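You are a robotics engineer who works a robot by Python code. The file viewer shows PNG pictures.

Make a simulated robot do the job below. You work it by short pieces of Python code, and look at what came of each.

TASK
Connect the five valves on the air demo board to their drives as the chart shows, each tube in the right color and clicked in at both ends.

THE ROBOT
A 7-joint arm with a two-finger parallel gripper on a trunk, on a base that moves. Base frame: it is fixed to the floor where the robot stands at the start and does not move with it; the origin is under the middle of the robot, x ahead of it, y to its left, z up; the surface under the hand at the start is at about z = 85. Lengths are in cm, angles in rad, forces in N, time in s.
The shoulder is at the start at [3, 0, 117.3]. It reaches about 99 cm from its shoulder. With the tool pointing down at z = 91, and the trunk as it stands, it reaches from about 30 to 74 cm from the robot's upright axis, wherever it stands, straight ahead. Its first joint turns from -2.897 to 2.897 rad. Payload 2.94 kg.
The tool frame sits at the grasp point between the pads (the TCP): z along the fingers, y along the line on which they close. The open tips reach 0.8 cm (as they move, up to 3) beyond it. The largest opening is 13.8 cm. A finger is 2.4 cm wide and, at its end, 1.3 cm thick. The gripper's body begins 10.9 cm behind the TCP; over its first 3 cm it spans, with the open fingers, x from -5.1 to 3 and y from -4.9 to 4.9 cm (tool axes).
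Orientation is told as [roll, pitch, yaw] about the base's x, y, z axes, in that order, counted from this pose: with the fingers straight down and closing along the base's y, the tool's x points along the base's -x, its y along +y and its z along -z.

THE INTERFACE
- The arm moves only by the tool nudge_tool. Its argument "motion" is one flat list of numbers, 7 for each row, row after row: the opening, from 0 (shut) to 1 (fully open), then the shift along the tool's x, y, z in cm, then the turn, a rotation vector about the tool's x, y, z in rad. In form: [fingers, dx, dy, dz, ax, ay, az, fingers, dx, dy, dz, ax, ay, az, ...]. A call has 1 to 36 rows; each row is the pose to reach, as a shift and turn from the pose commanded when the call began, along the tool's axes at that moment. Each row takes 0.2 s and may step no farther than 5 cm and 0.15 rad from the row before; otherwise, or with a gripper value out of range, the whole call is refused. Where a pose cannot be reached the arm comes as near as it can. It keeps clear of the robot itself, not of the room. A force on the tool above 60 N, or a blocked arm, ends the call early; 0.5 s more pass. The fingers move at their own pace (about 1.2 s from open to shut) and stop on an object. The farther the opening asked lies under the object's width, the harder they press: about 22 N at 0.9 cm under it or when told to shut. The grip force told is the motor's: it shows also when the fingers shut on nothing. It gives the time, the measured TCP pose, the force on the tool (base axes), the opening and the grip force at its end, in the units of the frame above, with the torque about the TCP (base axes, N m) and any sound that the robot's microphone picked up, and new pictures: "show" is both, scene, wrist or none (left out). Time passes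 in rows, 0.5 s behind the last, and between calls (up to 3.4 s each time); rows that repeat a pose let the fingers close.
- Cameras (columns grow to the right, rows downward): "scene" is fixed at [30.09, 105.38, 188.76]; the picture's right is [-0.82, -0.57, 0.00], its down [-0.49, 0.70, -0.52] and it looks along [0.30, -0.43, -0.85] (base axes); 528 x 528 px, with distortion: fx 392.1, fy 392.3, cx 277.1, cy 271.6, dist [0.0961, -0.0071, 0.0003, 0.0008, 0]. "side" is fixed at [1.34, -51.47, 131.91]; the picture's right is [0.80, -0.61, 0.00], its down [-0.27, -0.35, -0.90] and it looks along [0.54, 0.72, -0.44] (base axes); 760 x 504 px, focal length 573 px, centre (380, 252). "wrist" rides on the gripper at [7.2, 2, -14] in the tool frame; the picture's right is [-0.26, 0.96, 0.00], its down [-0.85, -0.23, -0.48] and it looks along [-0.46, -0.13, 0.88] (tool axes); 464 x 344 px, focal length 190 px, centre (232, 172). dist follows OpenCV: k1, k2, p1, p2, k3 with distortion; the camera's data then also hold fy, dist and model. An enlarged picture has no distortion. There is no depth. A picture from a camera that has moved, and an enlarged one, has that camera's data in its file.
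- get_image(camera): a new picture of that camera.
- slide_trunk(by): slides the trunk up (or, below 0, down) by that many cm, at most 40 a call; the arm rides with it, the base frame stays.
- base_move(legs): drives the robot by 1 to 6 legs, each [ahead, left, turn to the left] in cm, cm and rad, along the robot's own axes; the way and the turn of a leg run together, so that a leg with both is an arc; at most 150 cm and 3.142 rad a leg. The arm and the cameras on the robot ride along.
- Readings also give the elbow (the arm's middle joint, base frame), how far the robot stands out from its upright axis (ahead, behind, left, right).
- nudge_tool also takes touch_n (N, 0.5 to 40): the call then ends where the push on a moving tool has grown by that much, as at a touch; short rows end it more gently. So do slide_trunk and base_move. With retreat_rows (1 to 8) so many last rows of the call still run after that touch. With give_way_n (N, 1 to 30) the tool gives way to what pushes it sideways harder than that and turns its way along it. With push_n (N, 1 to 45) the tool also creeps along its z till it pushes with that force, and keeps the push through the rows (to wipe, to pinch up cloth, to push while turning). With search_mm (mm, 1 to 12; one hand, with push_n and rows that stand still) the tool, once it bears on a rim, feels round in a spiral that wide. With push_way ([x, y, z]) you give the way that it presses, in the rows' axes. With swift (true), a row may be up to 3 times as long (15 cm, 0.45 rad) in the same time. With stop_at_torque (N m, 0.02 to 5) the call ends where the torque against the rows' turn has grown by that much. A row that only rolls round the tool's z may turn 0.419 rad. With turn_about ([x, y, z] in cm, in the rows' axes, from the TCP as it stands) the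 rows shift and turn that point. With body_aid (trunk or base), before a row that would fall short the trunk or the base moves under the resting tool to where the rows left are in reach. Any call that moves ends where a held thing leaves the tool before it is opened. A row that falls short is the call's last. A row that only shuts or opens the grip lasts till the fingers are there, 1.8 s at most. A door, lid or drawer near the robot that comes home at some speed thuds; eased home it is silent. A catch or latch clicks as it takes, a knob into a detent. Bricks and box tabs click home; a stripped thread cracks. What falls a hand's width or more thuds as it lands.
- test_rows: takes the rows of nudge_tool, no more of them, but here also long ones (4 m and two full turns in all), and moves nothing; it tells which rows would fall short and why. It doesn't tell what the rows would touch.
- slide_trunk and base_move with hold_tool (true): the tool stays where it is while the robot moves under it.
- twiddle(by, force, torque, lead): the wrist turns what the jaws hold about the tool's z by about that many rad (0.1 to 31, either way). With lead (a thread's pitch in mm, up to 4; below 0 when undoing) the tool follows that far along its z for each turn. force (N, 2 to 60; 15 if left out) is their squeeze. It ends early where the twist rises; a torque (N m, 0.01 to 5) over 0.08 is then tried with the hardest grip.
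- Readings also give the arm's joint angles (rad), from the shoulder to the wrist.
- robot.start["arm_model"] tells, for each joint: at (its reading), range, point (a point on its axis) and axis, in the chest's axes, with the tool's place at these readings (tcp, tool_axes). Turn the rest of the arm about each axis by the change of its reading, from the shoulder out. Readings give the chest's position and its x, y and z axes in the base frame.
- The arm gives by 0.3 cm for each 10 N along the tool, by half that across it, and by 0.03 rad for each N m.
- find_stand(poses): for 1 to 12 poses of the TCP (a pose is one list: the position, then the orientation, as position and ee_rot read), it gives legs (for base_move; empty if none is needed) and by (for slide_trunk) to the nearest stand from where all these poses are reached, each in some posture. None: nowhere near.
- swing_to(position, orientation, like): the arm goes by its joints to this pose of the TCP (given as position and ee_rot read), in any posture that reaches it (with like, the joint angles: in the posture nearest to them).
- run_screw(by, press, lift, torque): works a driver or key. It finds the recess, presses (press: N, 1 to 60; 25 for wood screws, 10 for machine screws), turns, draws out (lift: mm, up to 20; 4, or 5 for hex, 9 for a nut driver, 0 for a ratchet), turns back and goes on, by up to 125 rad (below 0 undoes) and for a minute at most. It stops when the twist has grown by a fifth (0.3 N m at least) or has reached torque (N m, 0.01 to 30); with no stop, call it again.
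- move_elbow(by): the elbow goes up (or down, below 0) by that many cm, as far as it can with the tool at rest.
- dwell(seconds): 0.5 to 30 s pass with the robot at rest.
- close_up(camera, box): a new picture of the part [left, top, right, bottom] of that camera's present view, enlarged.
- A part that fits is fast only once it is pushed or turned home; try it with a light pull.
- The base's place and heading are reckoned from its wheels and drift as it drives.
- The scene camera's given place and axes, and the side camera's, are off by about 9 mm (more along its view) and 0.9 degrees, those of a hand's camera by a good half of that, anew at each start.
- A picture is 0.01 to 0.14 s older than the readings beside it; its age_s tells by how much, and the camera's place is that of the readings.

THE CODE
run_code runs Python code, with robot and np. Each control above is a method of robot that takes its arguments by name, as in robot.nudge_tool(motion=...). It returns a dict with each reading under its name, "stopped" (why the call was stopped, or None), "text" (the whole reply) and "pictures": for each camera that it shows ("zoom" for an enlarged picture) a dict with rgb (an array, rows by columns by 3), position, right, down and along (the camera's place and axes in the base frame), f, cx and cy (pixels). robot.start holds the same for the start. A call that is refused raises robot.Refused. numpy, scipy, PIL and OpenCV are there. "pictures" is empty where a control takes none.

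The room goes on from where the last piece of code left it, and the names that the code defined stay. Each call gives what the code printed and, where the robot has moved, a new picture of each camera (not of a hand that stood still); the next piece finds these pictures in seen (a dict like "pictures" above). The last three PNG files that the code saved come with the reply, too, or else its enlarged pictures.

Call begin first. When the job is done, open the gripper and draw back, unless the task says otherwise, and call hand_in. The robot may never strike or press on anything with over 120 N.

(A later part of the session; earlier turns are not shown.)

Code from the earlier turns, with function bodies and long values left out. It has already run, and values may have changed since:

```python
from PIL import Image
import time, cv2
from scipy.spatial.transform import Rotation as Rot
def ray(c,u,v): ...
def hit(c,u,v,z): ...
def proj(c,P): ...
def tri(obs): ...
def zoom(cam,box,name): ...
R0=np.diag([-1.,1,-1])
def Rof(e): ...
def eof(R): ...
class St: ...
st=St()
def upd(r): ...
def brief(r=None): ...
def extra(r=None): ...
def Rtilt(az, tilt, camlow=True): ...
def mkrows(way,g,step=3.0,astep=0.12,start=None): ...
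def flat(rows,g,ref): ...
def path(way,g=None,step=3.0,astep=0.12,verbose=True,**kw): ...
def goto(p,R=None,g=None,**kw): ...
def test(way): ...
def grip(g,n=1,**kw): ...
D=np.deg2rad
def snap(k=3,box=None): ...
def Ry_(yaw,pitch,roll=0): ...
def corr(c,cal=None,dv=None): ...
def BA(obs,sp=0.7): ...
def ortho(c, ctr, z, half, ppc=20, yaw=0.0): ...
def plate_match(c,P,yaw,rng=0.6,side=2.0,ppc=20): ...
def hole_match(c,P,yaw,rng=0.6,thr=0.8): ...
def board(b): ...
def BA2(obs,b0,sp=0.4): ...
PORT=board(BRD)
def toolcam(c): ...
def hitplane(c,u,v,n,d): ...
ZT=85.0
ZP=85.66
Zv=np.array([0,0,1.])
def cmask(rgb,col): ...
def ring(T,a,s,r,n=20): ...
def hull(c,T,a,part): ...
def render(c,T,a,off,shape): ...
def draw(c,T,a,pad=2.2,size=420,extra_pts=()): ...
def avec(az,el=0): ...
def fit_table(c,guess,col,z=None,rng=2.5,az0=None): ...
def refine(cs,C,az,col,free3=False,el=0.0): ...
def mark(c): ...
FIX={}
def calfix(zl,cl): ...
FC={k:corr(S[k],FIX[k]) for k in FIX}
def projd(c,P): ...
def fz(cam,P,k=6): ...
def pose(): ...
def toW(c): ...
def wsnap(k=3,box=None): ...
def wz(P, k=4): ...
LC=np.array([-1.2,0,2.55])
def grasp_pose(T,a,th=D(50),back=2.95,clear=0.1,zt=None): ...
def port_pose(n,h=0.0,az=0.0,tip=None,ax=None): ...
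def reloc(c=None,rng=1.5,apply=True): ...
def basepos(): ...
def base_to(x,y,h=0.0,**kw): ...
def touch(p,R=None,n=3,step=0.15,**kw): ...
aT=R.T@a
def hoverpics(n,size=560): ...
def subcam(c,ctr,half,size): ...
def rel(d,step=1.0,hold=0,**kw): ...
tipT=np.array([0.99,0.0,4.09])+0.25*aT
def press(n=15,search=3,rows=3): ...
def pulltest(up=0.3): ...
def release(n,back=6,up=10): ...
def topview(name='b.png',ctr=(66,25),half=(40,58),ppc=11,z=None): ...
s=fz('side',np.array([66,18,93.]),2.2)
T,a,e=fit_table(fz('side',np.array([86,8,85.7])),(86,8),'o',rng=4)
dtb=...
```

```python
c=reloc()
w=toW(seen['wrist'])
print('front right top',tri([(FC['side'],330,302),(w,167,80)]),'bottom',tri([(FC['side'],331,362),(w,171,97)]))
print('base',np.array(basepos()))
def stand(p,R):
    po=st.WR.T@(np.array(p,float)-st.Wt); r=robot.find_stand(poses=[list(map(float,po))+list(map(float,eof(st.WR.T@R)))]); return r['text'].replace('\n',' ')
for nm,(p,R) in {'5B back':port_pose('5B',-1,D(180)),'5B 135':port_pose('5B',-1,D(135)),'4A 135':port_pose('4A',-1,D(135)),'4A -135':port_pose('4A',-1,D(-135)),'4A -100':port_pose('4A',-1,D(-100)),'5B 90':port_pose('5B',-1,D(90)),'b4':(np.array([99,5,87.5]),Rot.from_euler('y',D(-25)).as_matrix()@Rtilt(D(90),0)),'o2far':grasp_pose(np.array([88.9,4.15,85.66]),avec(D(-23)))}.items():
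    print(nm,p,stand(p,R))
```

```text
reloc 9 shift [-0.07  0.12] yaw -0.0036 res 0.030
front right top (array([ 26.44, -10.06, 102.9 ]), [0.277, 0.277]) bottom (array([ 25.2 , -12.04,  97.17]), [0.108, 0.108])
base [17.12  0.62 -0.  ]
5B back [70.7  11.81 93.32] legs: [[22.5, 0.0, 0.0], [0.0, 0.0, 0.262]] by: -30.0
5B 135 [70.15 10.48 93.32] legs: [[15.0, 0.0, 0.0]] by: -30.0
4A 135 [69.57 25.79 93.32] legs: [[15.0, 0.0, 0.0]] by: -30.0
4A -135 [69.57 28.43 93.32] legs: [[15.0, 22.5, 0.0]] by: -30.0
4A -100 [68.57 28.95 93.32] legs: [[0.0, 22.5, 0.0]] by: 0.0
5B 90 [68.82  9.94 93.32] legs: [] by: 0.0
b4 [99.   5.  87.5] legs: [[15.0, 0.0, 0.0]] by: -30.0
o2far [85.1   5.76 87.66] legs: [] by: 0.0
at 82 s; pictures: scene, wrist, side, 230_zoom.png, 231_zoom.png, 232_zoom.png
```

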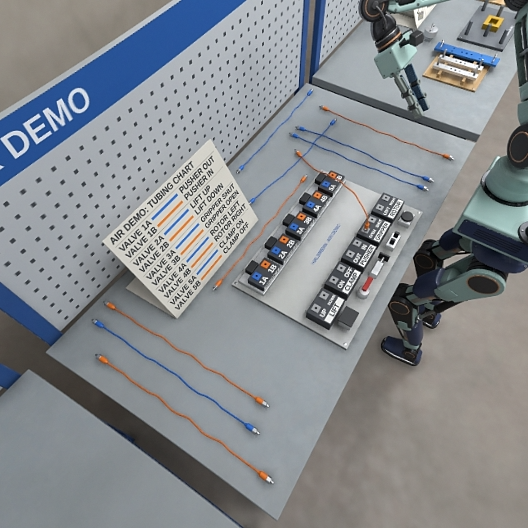

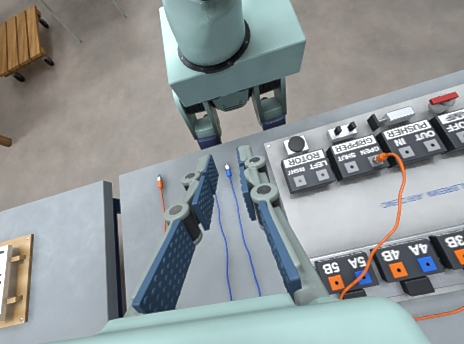

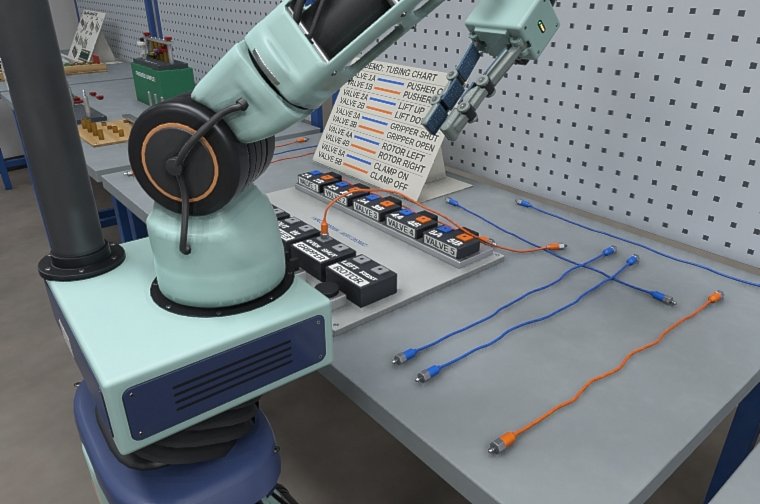

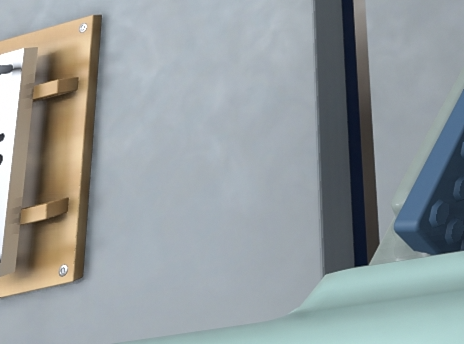

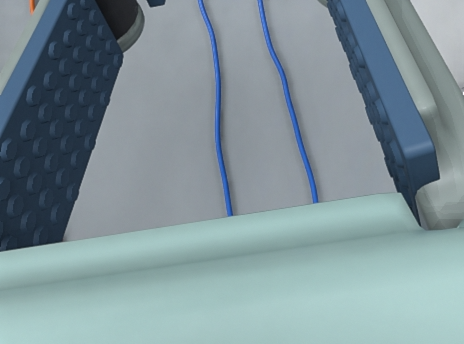

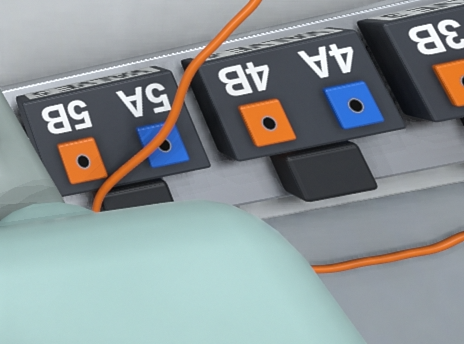

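```python
AM=robot.start['arm_model']; Q0=np.array(AM['at']); AX=np.array(AM['axis']); AX/=np.linalg.norm(AX,axis=1)[:,None]; PT=np.array(AM['point']); LIM=np.array(AM['range'])
def rodr(a,t):
    K=np.array([[0,-a[2],a[1]],[a[2],0,-a[0]],[-a[1],a[0],0]]); return np.eye(3)+np.sin(t)*K+(1-np.cos(t))*K@K
def fk(q,jac=False):
    R=np.eye(3);t=np.zeros(3);ax=[];pt=[]
    for i in range(7):
        ax.append(R@AX[i]);pt.append(R@PT[i]+t); Ri=rodr(AX[i],q[i]-Q0[i]); t=t+R@(PT[i]-Ri@PT[i]); R=R@Ri
    p=R@np.array(AM['tcp'])+t; Rt=R@np.array(AM['tool_axes']).T
    if jac: return p,Rt,np.array([np.r_[np.cross(a,p-x),a*30] for a,x in zip(ax,pt)]).T,pt
    return p,Rt
def ik(p,R,base,q0,cz=117.25,iters=80):
    Rb=Rot.from_euler('z',base[2]).as_matrix(); p=Rb.T@(np.array(p)-[base[0],base[1],cz]); R=Rb.T@R; q=np.array(q0,float)
    for it in range(iters):
        pp,RR,J,pt=fk(q,True); e=np.r_[p-pp,30*Rot.from_matrix(R@RR.T).as_rotvec()]
        Ji=J.T@np.linalg.inv(J@J.T+np.eye(6)*(4 if it<iters-15 else 0.3)); mid=LIM.mean(1); rg=(LIM[:,1]-LIM[:,0])/2
        z=-((q-mid)/rg)**7*0.3*(it<iters-15); dq=Ji@e+(np.eye(7)-Ji@J)@z; dq*=min(1,0.3/np.abs(dq).max()); q=np.clip(q+dq,LIM[:,0],LIM[:,1])
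    pp,RR,J,pt=fk(q,True); e=np.r_[p-pp,30*Rot.from_matrix(R@RR.T).as_rotvec()]
    return q,np.linalg.norm(e),Rb@pt[3]+[base[0],base[1],cz]
q=np.array(st.r['joint angles']); print(fk(q)[0]+st.r['chest position'],st.r['position'])
def show_ik(nm,pr,base,seeds=None,cz=117.25):
    out=[]
    for q7 in (seeds or (-2,0,2)):
        q,e,el=ik(*pr,base,[0,0.7,0,1.3,0,1.0,q7],cz); out.append((round(e,1),-np.min(np.minimum(q-LIM[:,0],LIM[:,1]-q)),q,el))
    out.sort(key=lambda o:(o[0],o[1])); e,m,q,el=out[0]; print(nm,base,'err',e,'margin %.2f'%-m,q,'elbow',el)
for az in (180,150,135,110,-110,-135,-150):
    for base in ((20,27,0),(20,27-np.sign(az)*20,0)): show_ik('4A %d'%az,port_pose('4A',-1,D(az)),base)
for tilt in (15,25,35):
    for bx in (17,22): show_ik('b4 tilt %d'%tilt,(np.array([98.5,5,87.5]),Rot.from_euler('y',D(-tilt)).as_matrix()@Rtilt(D(90),0)),(bx,5,0))
for bx in (17,22):
  for by in (0,10): show_ik('b4 left plug',grasp_pose(np.array([99.5,25.7,85.66]),avec(D(90))),(bx,by,0))
```

```text
[ 52.24   0.44 116.28] [52.14, 0.35, 116.17]
4A 180 (20, 27, 0) err 0.0 margin 0.16 [ 0.42  1.3   0.96  1.06 -0.71  1.84 -2.7 ] elbow [ 56.32  15.17 124.84]
4A 180 (20, np.int64(7), 0) err 0.0 margin 0.18 [ 0.    1.34  0.86  0.83 -0.49  1.83 -2.53] elbow [ 58.6    9.42 123.16]
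4A 150 (20, 27, 0) err 0.0 margin 0.35 [ 0.62  1.27  0.97  1.18 -0.51  1.66 -2.35] elbow [ 53.05   8.9  126.04]
4A 150 (20, np.int64(7), 0) err 0.0 margin 0.53 [ 0.27  1.23  0.88  1.17 -0.3   1.48 -2.16] elbow [ 57.15   0.34 127.1 ]
4A 135 (20, 27, 0) err 0.0 margin 0.51 [ 0.74  1.22  0.95  1.3  -0.4   1.5  -2.2 ] elbow [ 50.4    5.84 127.71]
4A 135 (20, np.int64(7), 0) err 0.0 margin 0.75 [ 0.36  1.13  0.82  1.37 -0.15  1.26 -2.05] elbow [ 55.25  -2.64 130.47]
4A 110 (20, 27, 0) err 0.0 margin 0.86 [ 0.88  1.06  0.83  1.57 -0.14  1.15 -2.05] elbow [ 45.65   3.58 132.96]
4A 110 (20, np.int64(7), 0) err 0.0 margin 0.87 [ 0.59  1.05  0.91  1.7  -0.12  0.86 -1.76] elbow [ 51.29  -8.76 133.35]
4A -110 (20, 27, 0) err 0.0 margin 0.85 [-0.88  1.06 -0.83  1.57  0.14  1.15  2.06] elbow [ 45.59  50.51 132.9 ]
4A -110 (20, np.int64(47), 0) err 0.0 margin 0.87 [-0.47  0.94 -0.71  1.7  -0.14  0.87  1.96] elbow [ 51.28  59.   136.33]
4A -135 (20, 27, 0) err 0.0 margin 0.51 [-0.74  1.22 -0.96  1.3   0.4   1.5   2.2 ] elbow [ 50.36  48.24 127.67]
4A -135 (20, np.int64(47), 0) err 0.0 margin 0.75 [-0.37  1.13 -0.82  1.37  0.15  1.26  2.05] elbow [ 55.22  56.79 130.46]
4A -150 (20, 27, 0) err 0.0 margin 0.35 [-0.63  1.27 -0.97  1.18  0.51  1.66  2.36] elbow [ 53.01  45.18 126.01]
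4A -150 (20, np.int64(47), 0) err 0.0 margin 0.52 [-0.27  1.23 -0.88  1.17  0.3   1.48  2.16] elbow [ 57.13  53.82 127.1 ]
b4 tilt 15 (17, 5, 0) err 0.2 margin 0.10 [-0.    1.55 -0.07  0.13  0.07  1.19 -1.58] elbow [ 56.06   4.93 114.44]
b4 tilt 15 (22, 5, 0) err 0.0 margin 0.89 [-0.01  1.17 -0.03  0.93  0.04  0.79 -1.59] elbow [ 59.44   5.38 128.29]
b4 tilt 25 (17, 5, 0) err 0.0 margin 0.84 [-0.01  1.22 -0.03  0.88  0.05  0.61 -1.59] elbow [ 54.94   5.38 126.58]
b4 tilt 25 (22, 5, 0) err 0.0 margin 1.00 [-0.01  1.05 -0.02  1.21  0.03  0.44 -1.59] elbow [ 58.     5.26 132.04]
b4 tilt 35 (17, 5, 0) err 0.0 margin 0.94 [-0.01  1.12 -0.01  1.15  0.04  0.26 -1.6 ] elbow [ 53.94   5.2  129.73]
b4 tilt 35 (22, 5, 0) err 0.0 margin 1.06 [-0.    1.   -0.    1.42  0.03  0.11 -1.59] elbow [ 57.18   5.07 133.76]
b4 left plug (17, 0, 0) err 8.6 margin 0.11 [0.01 1.65 0.39 0.15 0.41 1.36 1.43] elbow [ 55.64   0.82 111.15]
b4 left plug (17, 10, 0) err 9.4 margin 0.07 [0.12 1.67 0.2  0.1  0.6  1.49 1.35] elbow [ 55.31   6.4  110.32]
b4 left plug (22, 0, 0) err 4.4 margin 0.30 [0.06 1.58 0.44 0.33 0.41 1.3  1.39] elbow [ 60.99  -0.7  113.78]
b4 left plug (22, 10, 0) err 4.9 margin 0.07 [0.13 1.68 0.2  0.1  0.63 1.51 1.34] elbow [ 60.19   6.   109.94]
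at 82 s; pictures: none, as the robot has not moved
```

```python
CH=[tri([(FC['side'],*a_),(FC['scene'],*b_)]) for a_,b_ in [((313,161),(177,317)),((417,204),(259,218)),((354,57),(101,242)),((468,76),(213,138))]]
for c_ in CH: print(c_)
T,a=np.array([88.9,4.15,85.66]),avec(D(-23.5))
pg,Rg=grasp_pose(T,a)
show_ik('o2far',(pg,Rg),basepos(),seeds=(-2.5,2.5))
show_ik('o2far',(pg,Rg),basepos(),seeds=(-2.5,)); show_ik('o2far',(pg,Rg),basepos(),seeds=(2.5,))
def Rd(yaw): return Rot.from_euler('z',D(yaw)).as_matrix()@R0
way=[(np.array([62,0,118]),Rd(0)),(np.array([70,0,115]),Rd(80)),(np.array([76,3,110]),Rd(156)),(pg+12*Zv,Rg),(pg,Rg)]
print(test(way))
```

```text
(array([79.36, 80.37, 85.47]), [0.183, 0.183])
(array([80.87, 38.17, 85.56]), [0.227, 0.227])
(array([ 94.37,  81.55, 111.49]), [0.087, 0.087])
(array([ 95.1 ,  39.01, 111.88]), [0.008, 0.008])
o2far (np.float64(17.12332484859911), np.float64(0.6153939170285414), np.float64(-0.0027495985363209497)) err 0.0 margin 0.76 [-0.97  1.24 -0.91  1.81 -0.33 -0.17 -1.62] elbow [ 42.01  27.72 126.94]
o2far (np.float64(17.12332484859911), np.float64(0.6153939170285414), np.float64(-0.0027495985363209497)) err 0.0 margin 0.76 [-0.97  1.24 -0.91  1.81 -0.33 -0.17 -1.62] elbow [ 42.01  27.72 126.94]
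o2far (np.float64(17.12332484859911), np.float64(0.6153939170285414), np.float64(-0.0027495985363209497)) err 0.0 margin 0.76 [ 0.32  1.16  0.79  1.81  0.88 -1.09  2.24] elbow [ 53.11  -7.74 129.5 ]
would fall short: row 5, 6, 7, 8, 9, 10, 11, 12, 13, 14 (row 5: joint 6, 7 at its end (1 is at the shoulder); short by 1.5 cm and 0.244 rad; another posture of the arm reaches the last pose; with body_aid the robot looks for a place from which the rows are in reach)
at 82 s; pictures: scene, wrist, side
```

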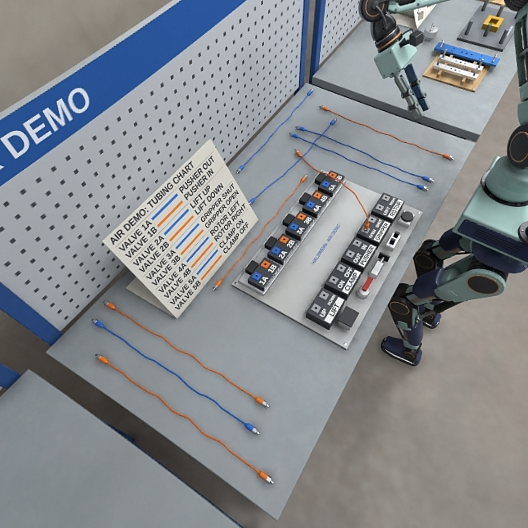

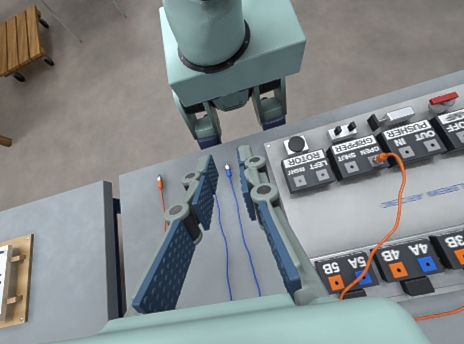

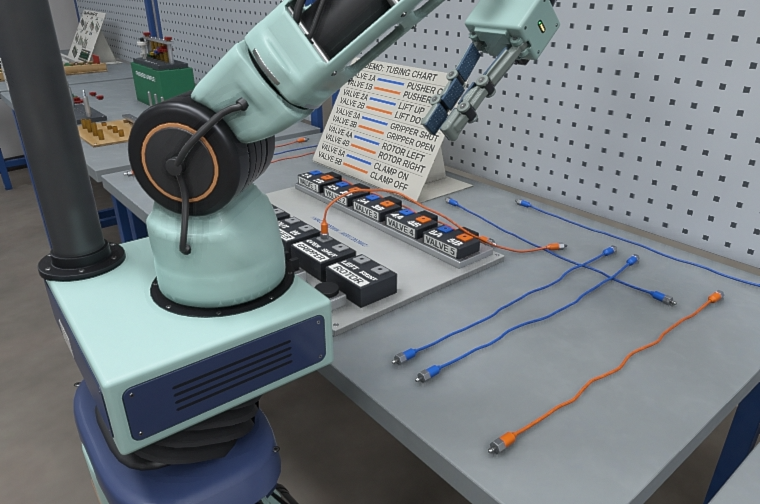

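```python
print(st.r['text'])
```

```text
clock: 82.4
position: [52.14, 0.35, 116.17]
ee_rot: [0.004, 0.779, -0.006]
contact_force: [0.3, 0.1, 0.0]
wrist_torque: [-0.05, -0.01, -0.03]
opening: 2.37
finger_force: 0.1
joint angles: [0.84, 0.857, 1.342, 1.606, 2.759, -2.011, -2.468]
elbow: [41.26, -17.22, 140.28]
joints allow a turn about the tool's z of: [5.585, -0.524]
trunk travel left (down, up): [-39.3, 6.1]
robot x, y, heading: [17.29, 0.81, -0.003]
stands out: [60.0, 28.3, 28.3, 28.3]
chest position: [17.37, 0.99, 117.19]
chest axes: [[1.0, -0.0009, -0.0001], [0.0009, 1.0, 0.0], [0.0001, 0.0, 1.0]]
at 82 s; pictures: none, as the robot has not moved
```

```python
def swing(p,R,like=None,q7=None):
    if like is None:
        like,e,el=ik(p,R,basepos(),[0,0.6,0,1.4,0,1.0,0 if q7 is None else q7],st.r['chest position'][2])
    po=st.WR.T@(np.array(p,float)-st.Wt)
    r=upd(robot.swing_to(position=list(map(float,po)),orientation=list(map(float,eof(st.WR.T@R))),like=list(map(float,like)))); brief(); print('   q',r['joint angles'],'elbow',r['elbow']); return r
goto([62,-5,124],Rd(0))
swing([62,-5,124],Rd(0))
Rv=Rtilt(D(-23.5),D(8))
goto(np.array([83,6.5,99]),Rv,g=0.2)
c=wz(T-2*a); T,a,e=fit_table(c,T-2.8*a,'o'); print(T,a,e,st.r['joint angles'])
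Image.fromarray(draw(c,T,a)).save('a.png')
```

```text
t 84.3 p [62.09, -4.59, 123.95] rot [-0.009, 0.005, 0.005] F [0.2, 1.1, -0.3] open 2.37 grip 0.1 stop None
Traceback (most recent call last):
  File "code32", line 7, in <module>
    swing([62,-5,124],Rd(0))
    ~~~~~^^^^^^^^^^^^^^^^^^^
  File "code32", line 5, in swing
    r=upd(robot.swing_to(position=list(map(float,po)),orientation=list(map(float,eof(st.WR.T@R))),like=list(map(float,like)))); brief(); print('   q',r['joint angles'],'elbow',r['elbow']); return r
          ~~~~~~~~~~~~~~^^^^^^^^^^^^^^^^^^^^^^^^^^^^^^^^^^^^^^^^^^^^^^^^^^^^^^^^^^^^^^^^^^^^^^^^^^^^^^^^^^^^^^^^^^^^^^^^^^^^^
Refused: it found no way there; nothing moved
at 84 s; pictures: scene, wrist, side
```

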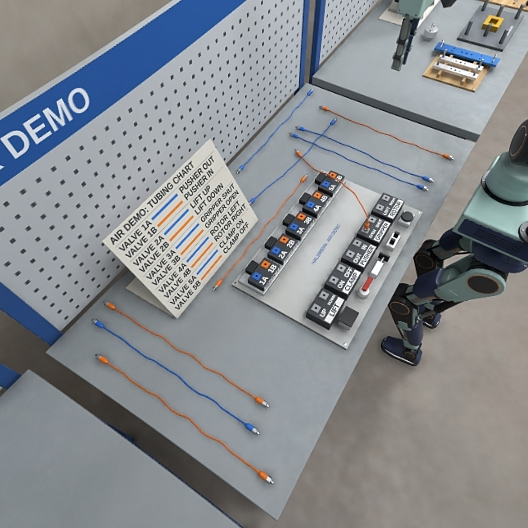

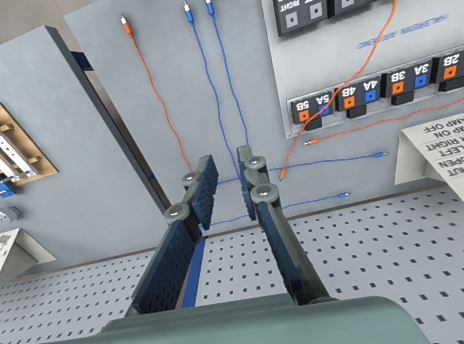

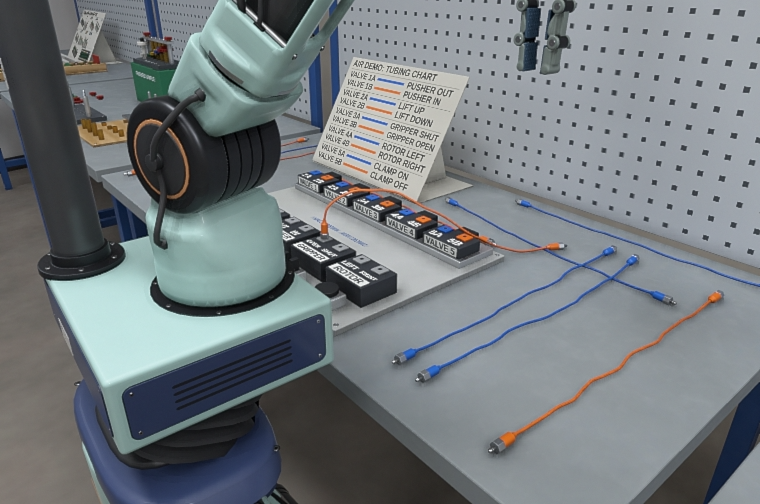

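```python
def fkW(q):
    b=basepos(); Rb=Rot.from_euler('z',b[2]).as_matrix(); p,R=fk(np.array(q,float)); return Rb@p+[b[0],b[1],st.r['chest position'][2]],Rb@R
qq=[0.15,0.15,0,2.0,0,0.25,0]
p,R=fkW(qq); print(p,eof(R),st.r['joint angles'])
goto(p,R); print(st.r['joint angles'],st.r['elbow'])
swing(p,R,like=qq)
```

```text
[ 77.74  -8.26 116.04] [ 0.   -0.74 -0.15] [1.23, 0.696, 1.754, 1.606, 2.454, -1.67, -2.642]
t 86.1 p [77.86, -8.19, 116.0] rot [0.006, -0.739, -0.154] F [-0.3, 0.0, 0.3] open 2.37 grip 0.0 stop None
[1.319, 0.682, 1.557, 1.998, 1.738, -0.731, -2.073] [29.12, -20.32, 145.16]
t 89.2 p [77.9, -8.09, 115.99] rot [0.004, -0.745, -0.154] F [0.3, 0.7, -0.3] open 2.37 grip 0.0 stop None
   q [0.157, 0.15, 0.002, 2.0, 0.014, 0.246, -0.014] elbow [28.95, -0.73, 152.29]
at 89 s; pictures: scene, wrist, side
```

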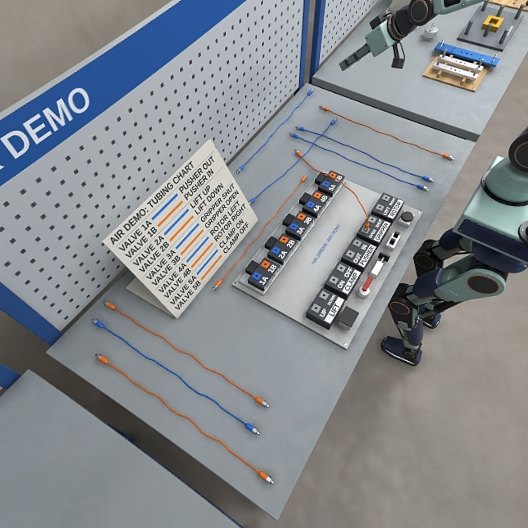

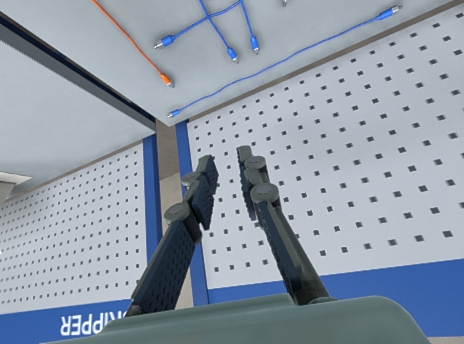

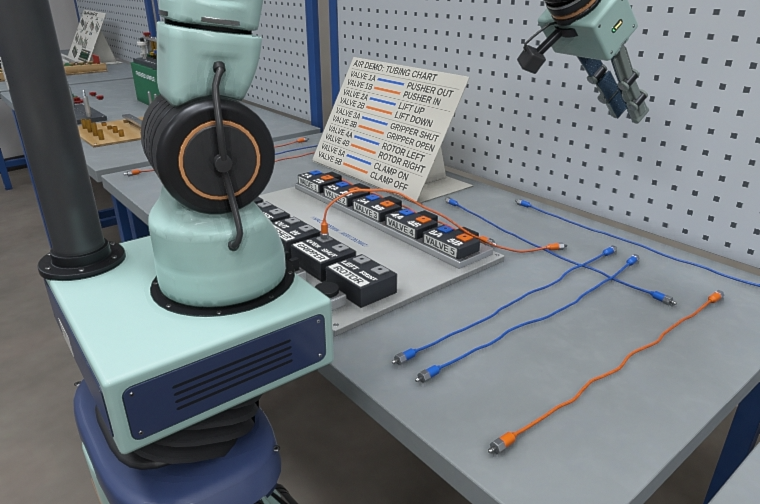

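```python
Rv=Rtilt(D(-23.5),D(8))
path([(np.array([80,3,108]),Rv),(np.array([85,6,94]),Rv)],g=0.2)
c=wz(T-2*a); T,a,e=fit_table(c,T-2.8*a,'o'); print(T,a,e,st.r['joint angles'])
s=fz('side',T-2*a)
Image.fromarray(np.hstack([draw(c,T,a),draw(s,T,a)])).save('a.png')
```

```text
t 92.0 p [85.15, 6.07, 93.95] rot [-0.005, -0.139, -0.413] F [-0.3, -0.6, 0.2] open 2.75 grip 0.1 stop None
[88.68  3.85 85.66] [ 0.9  -0.43  0.  ] 0.0055480136344099335 [-0.145, 0.909, -0.059, 1.227, -0.033, 0.89, 0.545]
at 92 s; pictures: scene, wrist, side, a.png
```

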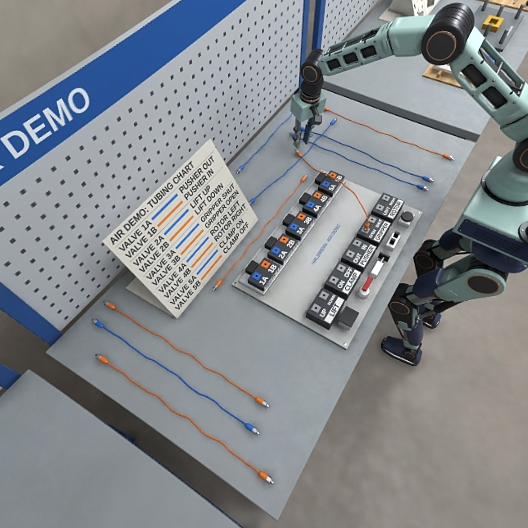

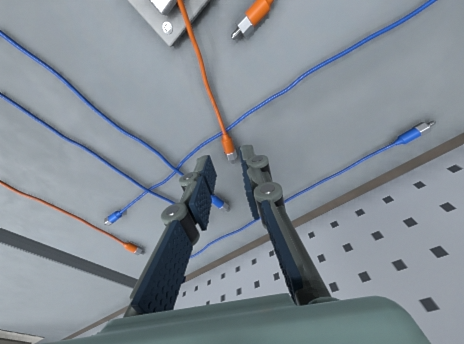

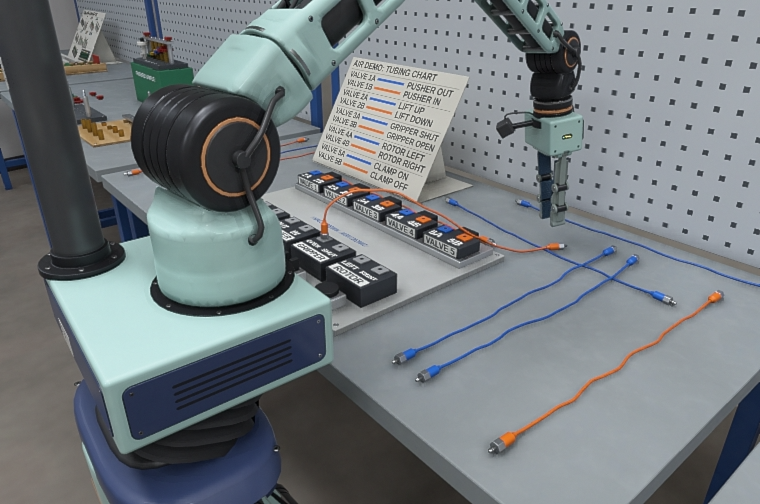

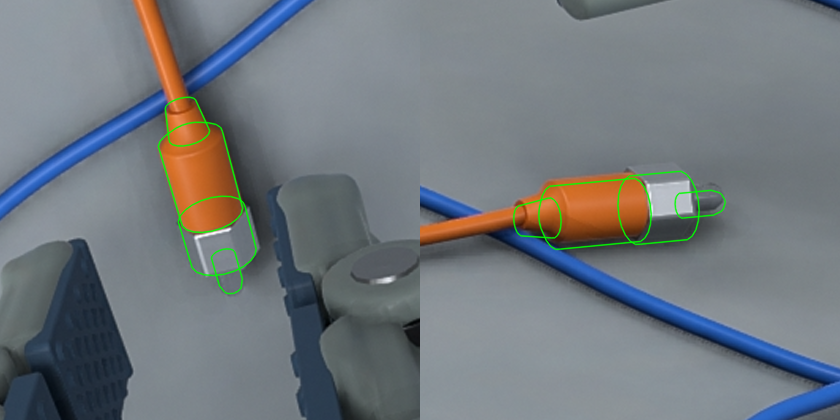

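```python
az=np.arctan2(a[1],a[0]); Rv=Rtilt(az,D(4))
G=T-2.3*a; G[2]=ZT+0.25
pv=G-Rv@np.array([0,0,2.7])
goto(pv+1.2*Zv,Rv,step=1.5); touch(pv-0.4*Zv,Rv); brief(); print('tip z',(pose()[0]+pose()[1]@np.array([0,0,2.7]))[2])
grip(0.0,3); brief(); z0=pose()[0][2]
if 0.9<st.r['opening']<1.6:
    Rp=Rtilt(D(-62),D(4))
    path([(pose()[0]+8*Zv,Rv),(np.array([80,-4,96]),Rtilt(D(-42),D(4))),(np.array([69,-14,93]),Rp),(np.array([69,-14,z0+0.8]),Rp)],step=2.0)
    touch(np.array([69,-14,z0-0.3]),Rp); brief()
    grip(0.2,2); rel([0,0,14],step=2.5); brief()
```

```text
t 93.3 p [86.45, 5.1, 89.09] rot [-0.001, -0.062, -0.443] F [0.7, 0.7, 0.0] open 2.75 grip 0.1 stop None
t 95.8 p [86.82, 5.13, 88.02] rot [0.003, -0.077, -0.451] F [-0.6, 0.2, -0.1] open 2.75 grip 0.0 stop stopped in row 10: the force on the tool changed by as much as was asked; the commanded pose now lies on the row's line, as far along as the tool got
tip z 85.32801231005442
t 97.0 p [86.82, 5.13, 88.02] rot [0.003, -0.077, -0.451] F [-1.0, -0.5, -0.5] open 1.5 grip 21.4 stop None
t 101.7 p [69.02, -13.75, 88.87] rot [0.001, -0.067, -1.08] F [0.4, -0.1, -0.4] open 1.5 grip 21.5 stop None
t 104.1 p [69.18, -13.84, 88.05] rot [0.001, -0.067, -1.08] F [-0.3, 0.3, 0.8] open 1.5 grip 22.1 stop stopped in row 8: the force on the tool changed by as much as was asked; the commanded pose now lies on the row's line, as far along as the tool got
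t 106.7 p [69.22, -13.74, 101.98] rot [0.001, -0.067, -1.08] F [-0.1, 0.9, 0.2] open 2.75 grip 0.0 stop None
at 107 s; pictures: scene, wrist, side
```

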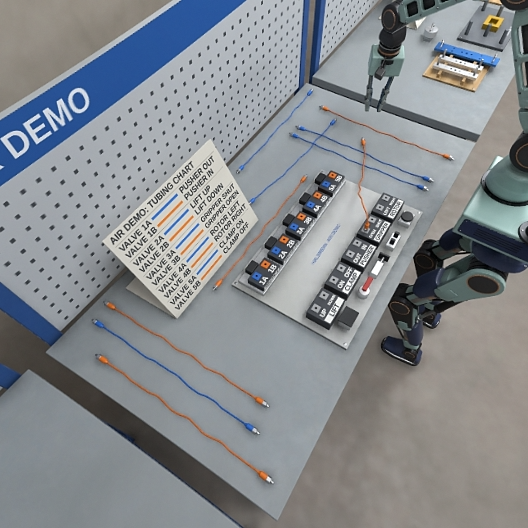

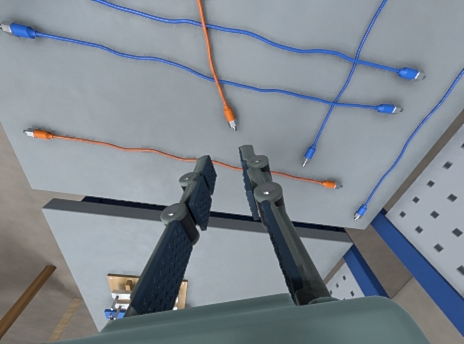

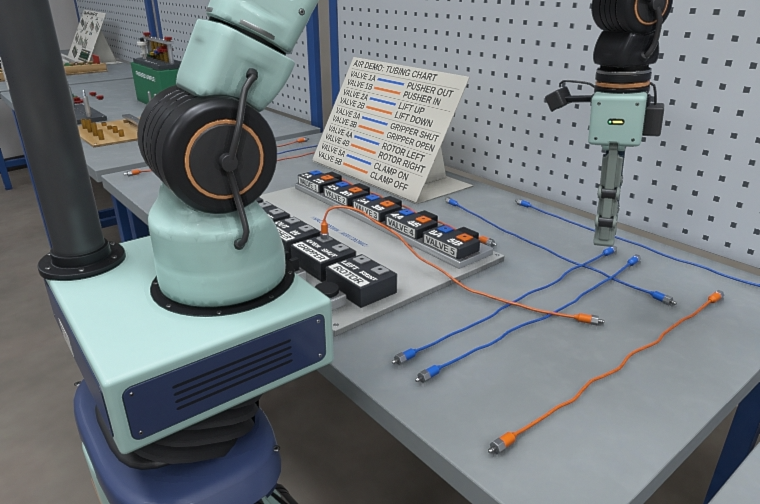

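```python
def campose(c):
    _,pt,Rt=toolcam(c); return pt,Rt
def gorel(p,R,ref,step=1.5,hold=0,**kw):
    rows=mkrows([(p,R)],st.g,step,start=ref); rows+=rows[-1:]*hold
    return upd(robot.nudge_tool(motion=flat(rows,st.g,ref),**kw))
def jq(): print('   q',st.r['joint angles'],'elbow',st.r['elbow'])
def safe(way,g=None,**kw):
    t=test(way)
    if not t.startswith('every row'): print('TEST:',t); return False
    return path(way,g,**kw)
def look_plug(T,a,col,rng=2.0,z=None):
    c=wz(T-2*a); T,a,e=fit_table(c,T-2.8*a,col,rng=rng,az0=np.arctan2(a[1],a[0]),z=z); print('plug',T,'az %.1f'%np.degrees(np.arctan2(a[1],a[0])),'fit %.4f'%e)
    st.T,st.a,st.col,st.c=T,a,col,c; st.fit=e
    Image.fromarray(np.hstack([draw(c,T,a),draw(fz('side',T-2*a),T,a),draw(fz('scene',T-2*a),T,a)])).save('a.png')
def hover_pose(T,a,th=D(50),h=3.5):
    pg,Rg=grasp_pose(T,a,th); return pg+h*Zv-1.2*a,Rg
def grab(th=D(50),back=3.0,lift=5,zt=None):
    global tipT,aT
    T,a=st.T,st.a; pg,Rg=grasp_pose(T,a,th,back,0.25,zt)
    gorel(pg+1.0*Zv,Rg,campose(st.c))
    c=wz(T-2*a); T2,a2,e=refine([c],T-2.8*a,np.arctan2(a[1],a[0]),st.col); ref=campose(c)
    if e<0.03: T,a=T2,a2
    pg,Rg=grasp_pose(T,a,th,back,0.25,zt); d=pg-ref[0]; print('second look',T,'fit %.4f'%e,'to go',d)
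    if np.hypot(d[0],d[1])>0.08: rel([d[0],d[1],0])
    r=rel([0,0,d[2]-0.7],step=0.15,touch_n=3); print('touch' if r['stopped'] else 'NO TOUCH','corner z %.2f'%(pose()[0]+pose()[1]@LC)[2])
    grip(0.0,3); print('opening',st.r['opening'],'F',st.r.get('mean force'))
    up=np.array([np.sin(th),0,-np.cos(th)]); aT=np.array([np.cos(th),0,np.sin(th)])
    tipT=LC+back*aT+0.8*up
    if lift: rel([0,0,lift],step=1.0); brief(); extra()
    inhand()
def inhand(size=420):
    p,R=pose(); Tp=p+R@tipT; c=wz(Tp-1.5*R@aT,5); tcm,pt,Rt=toolcam(c)
    Image.fromarray(np.hstack([draw(tcm,tipT,aT,size=size),draw(fz('side',Tp),Tp,R@aT,size=size),draw(fz('scene',Tp),Tp,R@aT,size=size)])).save('a.png'); return tcm
print(LC+2.95*np.array([.643,0,.766])+0.8*np.array([.766,0,-.643]))
T,a,e=fit_table(fz('scene',np.array([78.3,15,85.7])),(78.3,15),'o'); print(T,a,e)
ph,Rh=hover_pose(T,a)
show_ik('pick',(ph,Rh),basepos()); show_ik('ins',port_pose('5B',0,D(92)),basepos())
ok=safe([(np.array([72,-5,112]),Rd(0)),(np.array([74,10,112]),Rd(92)),(ph+12*Zv,Rh),(ph,Rh)],g=0.18); jq()
if ok: look_plug(T,a,'o')
```

```text
[1.31 0.   4.3 ]
[78.32 12.3  85.66] [ 0.05 -1.    0.  ] 0.014887915531140305
pick (np.float64(17.12332484859911), np.float64(0.6153939170285414), np.float64(-0.0027495985363209497)) err 0.0 margin 0.48 [-0.76  1.38 -0.49  0.72 -0.27  1.53 -1.01] elbow [ 47.43  24.   121.1 ]
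ins (np.float64(17.12332484859911), np.float64(0.6153939170285414), np.float64(-0.0027495985363209497)) err 0.0 margin 0.79 [ 0.8   0.98  0.89  1.78 -0.03  0.76 -1.73] elbow [ 43.63 -19.95 135.49]
t 115.6 p [78.31, 17.81, 91.27] rot [0.004, 0.87, 1.615] F [0.3, -0.4, -0.1] open 2.5 grip 0.1 stop None
   q [-0.565, 1.349, 0.054, 0.702, -0.763, 1.635, -0.853] elbow [50.45, 19.97, 121.63]
plug [78.25 12.42 85.66] az -88.5 fit 0.0107
at 116 s; pictures: scene, wrist, side, a.png
```

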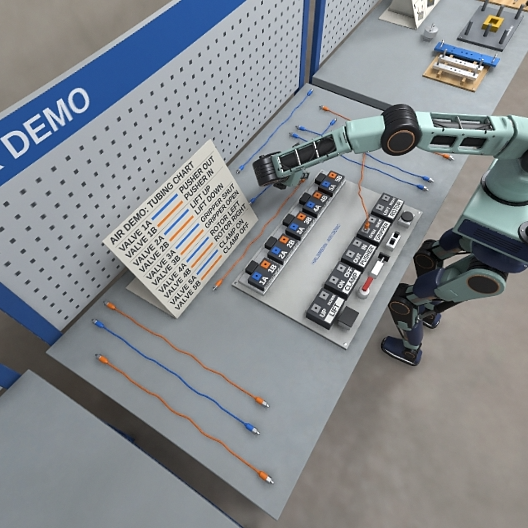

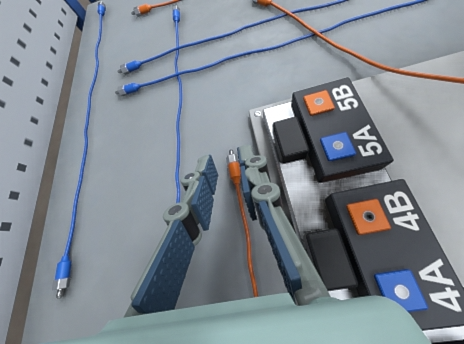

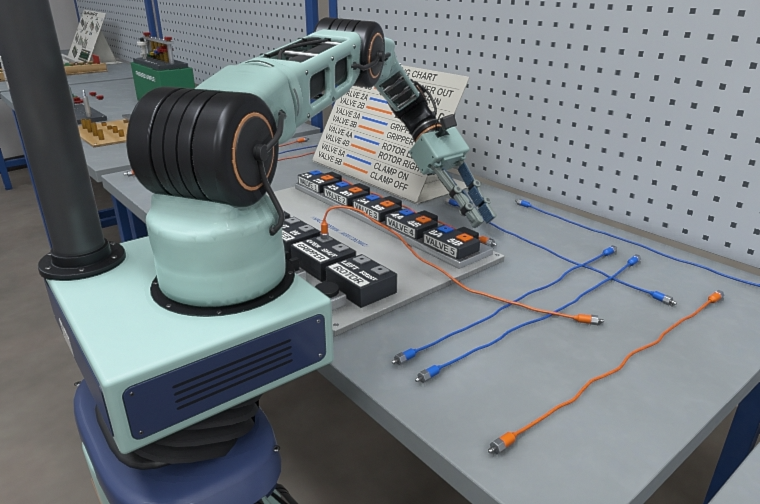

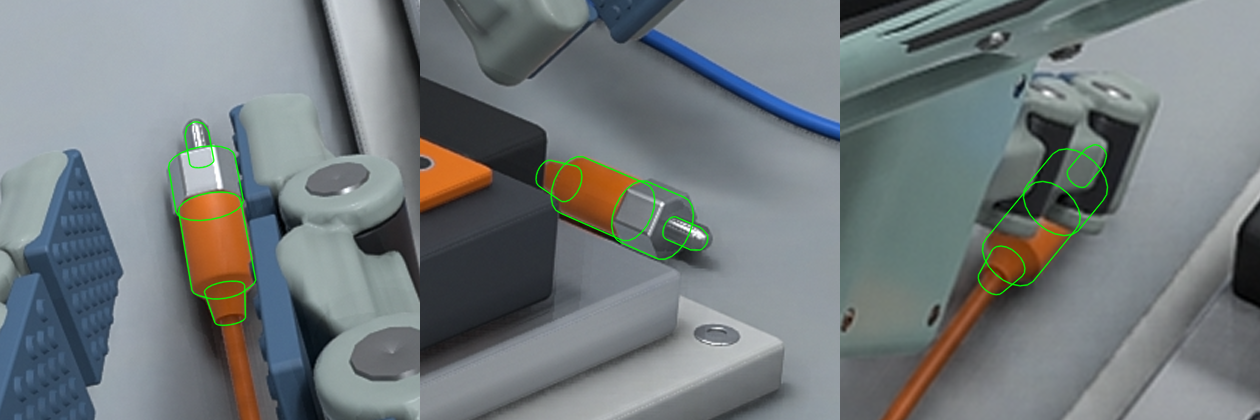

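```python
grab()
print(tipT)
```

```text
second look [78.36 12.42 85.66] fit 0.0056 to go [-0.09 -0.01 -0.95]
touch corner z 85.36
opening 1.25 F [0.08, -0.18, 0.16]
t 121.7 p [78.28, 16.75, 92.9] rot [-0.003, 0.874, 1.596] F [-0.6, 0.0, -0.5] open 1.25 grip 21.9 stop None
   > joints allow a turn about the tool's z of: [4.189, -2.269]
[1.34 0.   4.33]
at 122 s; pictures: scene, wrist, side, a.png
```

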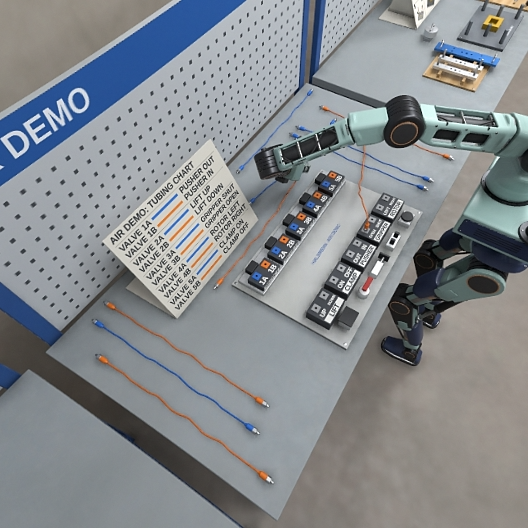

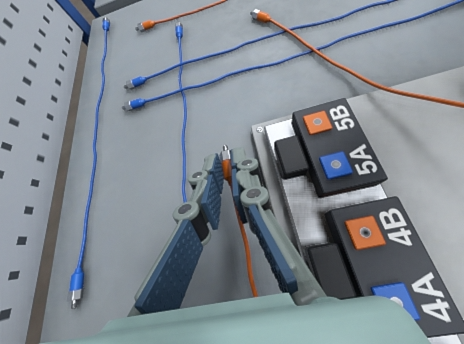

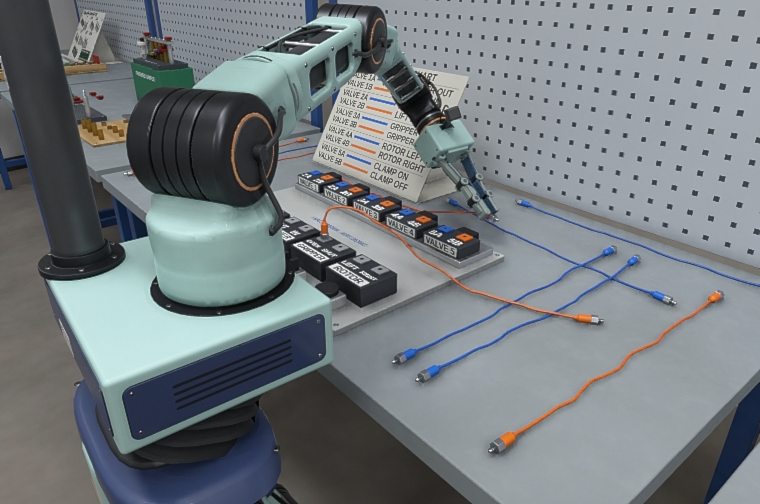

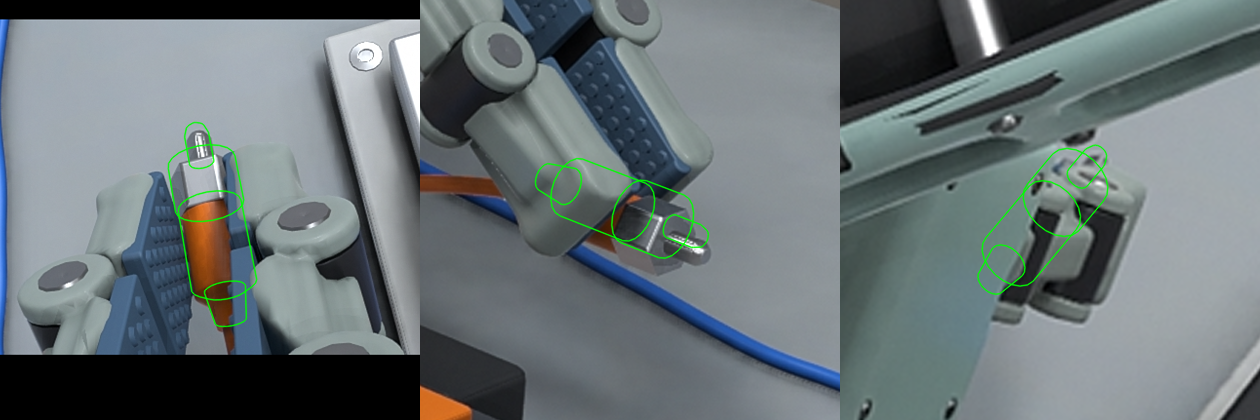

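```python
UPo=0.55
tipT=LC+3.0*aT+UPo*np.array([np.sin(D(50)),0,-np.cos(D(50))])
def hoverpics(n,size=560,half=3.4):
    p,R=pose(); Tp=p+R@tipT; mid=PORT[n]+2.0*Zv
    cs=[wz(mid,4),fz('side',mid),fz('scene',mid)]; sc=[subcam(c,mid,half,size) for c in cs]; ims=[]
    pt,Rt=campose(cs[0]); Tp=pt+Rt@tipT; aw=Rt@aT
    for c in sc:
        im=c['rgb'].copy()
        im=(255*(im/255.)**0.75).astype(np.uint8)
        for P,col in ((Tp-0.25*aw,(0,255,0)),(Tp-4.35*aw,(0,255,0)),(PORT[n],(255,0,255))):
            q=proj(c,P); cv2.circle(im,(int(round(q[0])),int(round(q[1]))),2,col,-1)
        ims.append(im)
    st.sc=sc; st.n=n; st.ref=(pt,Rt)
    print('marks tip',[proj(c,Tp-0.25*aw).round()+[i*size,0] for i,c in enumerate(sc)],'cone',[proj(c,Tp-4.35*aw).round()+[i*size,0] for i,c in enumerate(sc)],'hole',proj(sc[0],PORT[n]).round(),'tip off',Tp-PORT[n])
    Image.fromarray(np.hstack(ims)).save('a.png')
def hover(n,az,h=1.2):
    ph,Rh=port_pose(n,h,az); c=wz(PORT[n]); gorel(ph,Rh,campose(c),step=1.5); brief(); jq(); hoverpics(n)
p,R=pose()
ok=safe([(np.array([77,16,101]),R),(np.array([73,14,103]),Rtilt(D(92),0)),port_pose('5B',6,D(92))])
if ok: hover('5B',D(92))
```

```text
t 125.6 p [69.17, 10.0, 100.34] rot [0.001, -0.701, 1.605] F [-0.7, -0.7, -0.8] open 1.25 grip 21.8 stop None
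t 126.9 p [68.87, 10.07, 95.84] rot [0.0, -0.698, 1.606] F [-0.6, 0.6, -0.5] open 1.25 grip 22.6 stop None
   q [0.672, 0.84, 0.686, 1.78, 0.272, 0.805, -1.95] elbow [44.01, -15.28, 139.61]
marks tip [array([279., 258.]), array([825., 306.]), array([1388.,  316.])] cone [array([336., 571.]), array([849., -12.]), array([1433.,   50.])] hole [254. 142.] tip off [-0.01  0.2   1.34]
at 127 s; pictures: scene, wrist, side, a.png
```

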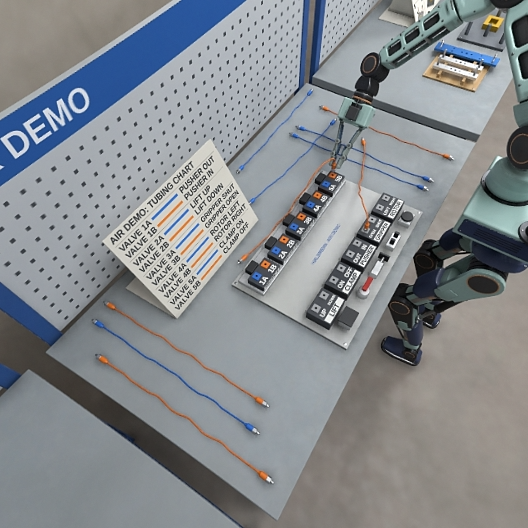

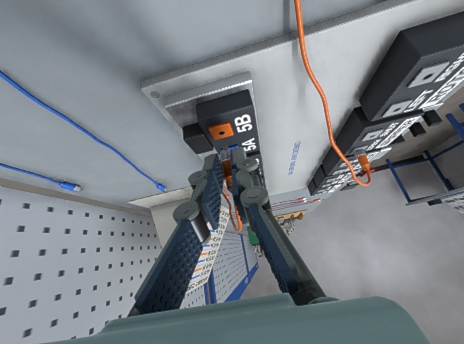

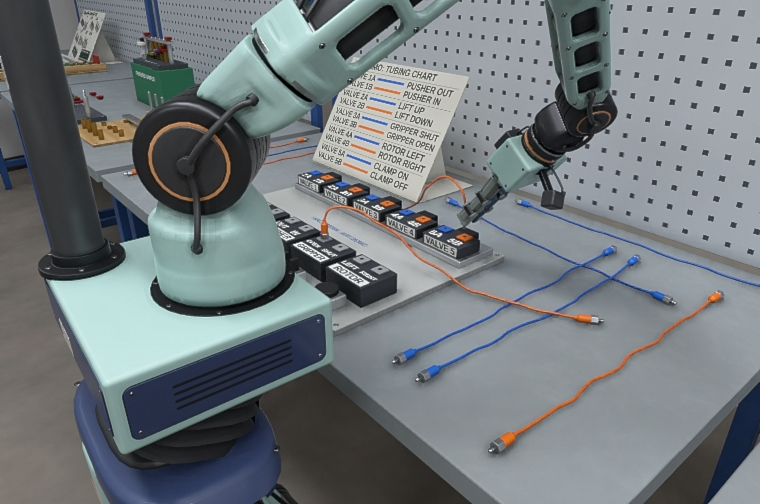

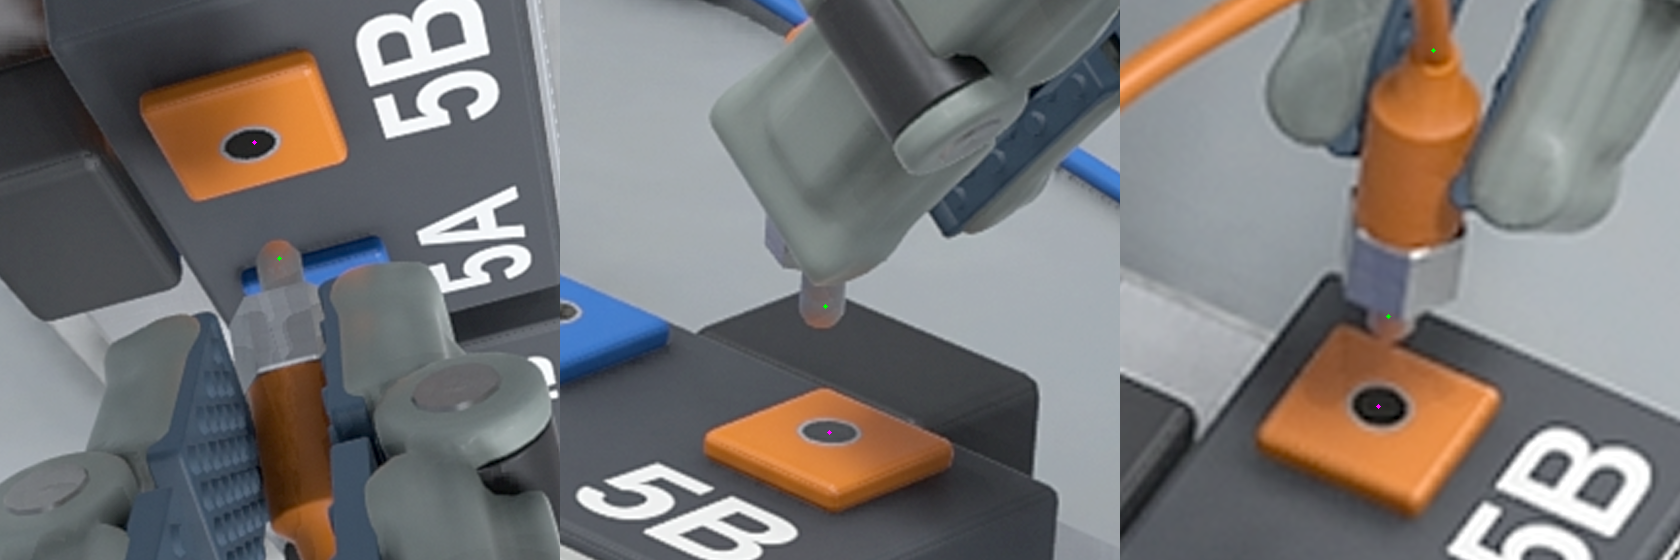

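```python
def align(w=None,s=None,sc_=None,hole=None):
    sc=st.sc; n=st.n; pt,Rt=st.ref; cw=dict(sc[0]); P=PORT[n]; dl=np.zeros(3)
    if hole is not None:
        o,d=ray(cw,*hole); v=P-o; dl=v-(v@d)*d; cw['position']=cw['position']+dl
    prior=pt+dl+Rt@(tipT-0.25*aT)
    A=np.eye(3)/0.2**2; b=A@prior
    for c,uv,off,sg in ((cw,w,0,0.04),(sc[1],s,560,0.04),(sc[2],sc_,1120,0.06)):
        if uv is None: continue
        o,d=ray(c,uv[0]-off,uv[1]); M=(np.eye(3)-np.outer(d,d))/sg**2; A=A+M; b=b+M@o
    Tc=np.linalg.solve(A,b); print('cam shift',dl,'tip centre - port',Tc-P,'vs prior',Tc-prior)
    return P+np.array([0,0,0.55])-Tc
def insert(d,n=15):
    rel([d[0],d[1],0]); rel([0,0,d[2]],step=0.5)
    r=press(n,3); snapd='snap' in r['text'] or 'click' in r['text']
    if not snapd: print('NO SNAP'); hoverpics(st.n); return False
    held=pulltest()
    if not held: print('NOT HELD'); hoverpics(st.n); return False
    return True
d=align((279,261),(822,306),(1391,322),(248,143))
if insert(d): release('5B'); jq(); topview(ctr=(66,35))
```

```text
cam shift [-0.08  0.01 -0.  ] tip centre - port [-0.07  0.22  1.6 ] vs prior [0.01 0.01 0.01]
t 132.0 p [68.96, 9.76, 93.42] rot [0.003, -0.745, 1.604] F [-1.9, -1.5, 3.8] open 1.25 grip 22.0 stop stopped in row 3: it sank and bears again, or is held from two sides; the commanded pose is now the measured one
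   > mean force: [-0.12, -0.56, 7.26]
   > joints allow a turn about the tool's z of: [5.585, -1.92]
   > the tool went since the first touch: [0.01, -0.08, -0.78]
   > heard: snap
   > stopped in row 3: it sank and bears again, or is held from two sides; the commanded pose is now the measured one
moved [-0.03 -0.09 -1.34]
pull: start [-2.11, -1.06, 3.02] Fz [-0.4, -3.3] rise 0.01
   > mean force: [-1.9, -1.46, -3.34]
   > joints allow a turn about the tool's z of: [5.585, -1.92]
t 138.3 p [69.2, 5.7, 108.24] rot [0.004, -0.739, 1.604] F [0.8, -0.1, -0.7] open 2.36 grip 0.0 stop None
   q [0.815, 0.665, 0.768, 1.672, 0.316, 1.121, -1.901] elbow [38.43, -15.02, 144.06]
at 138 s; pictures: scene, wrist, side, b.png
```

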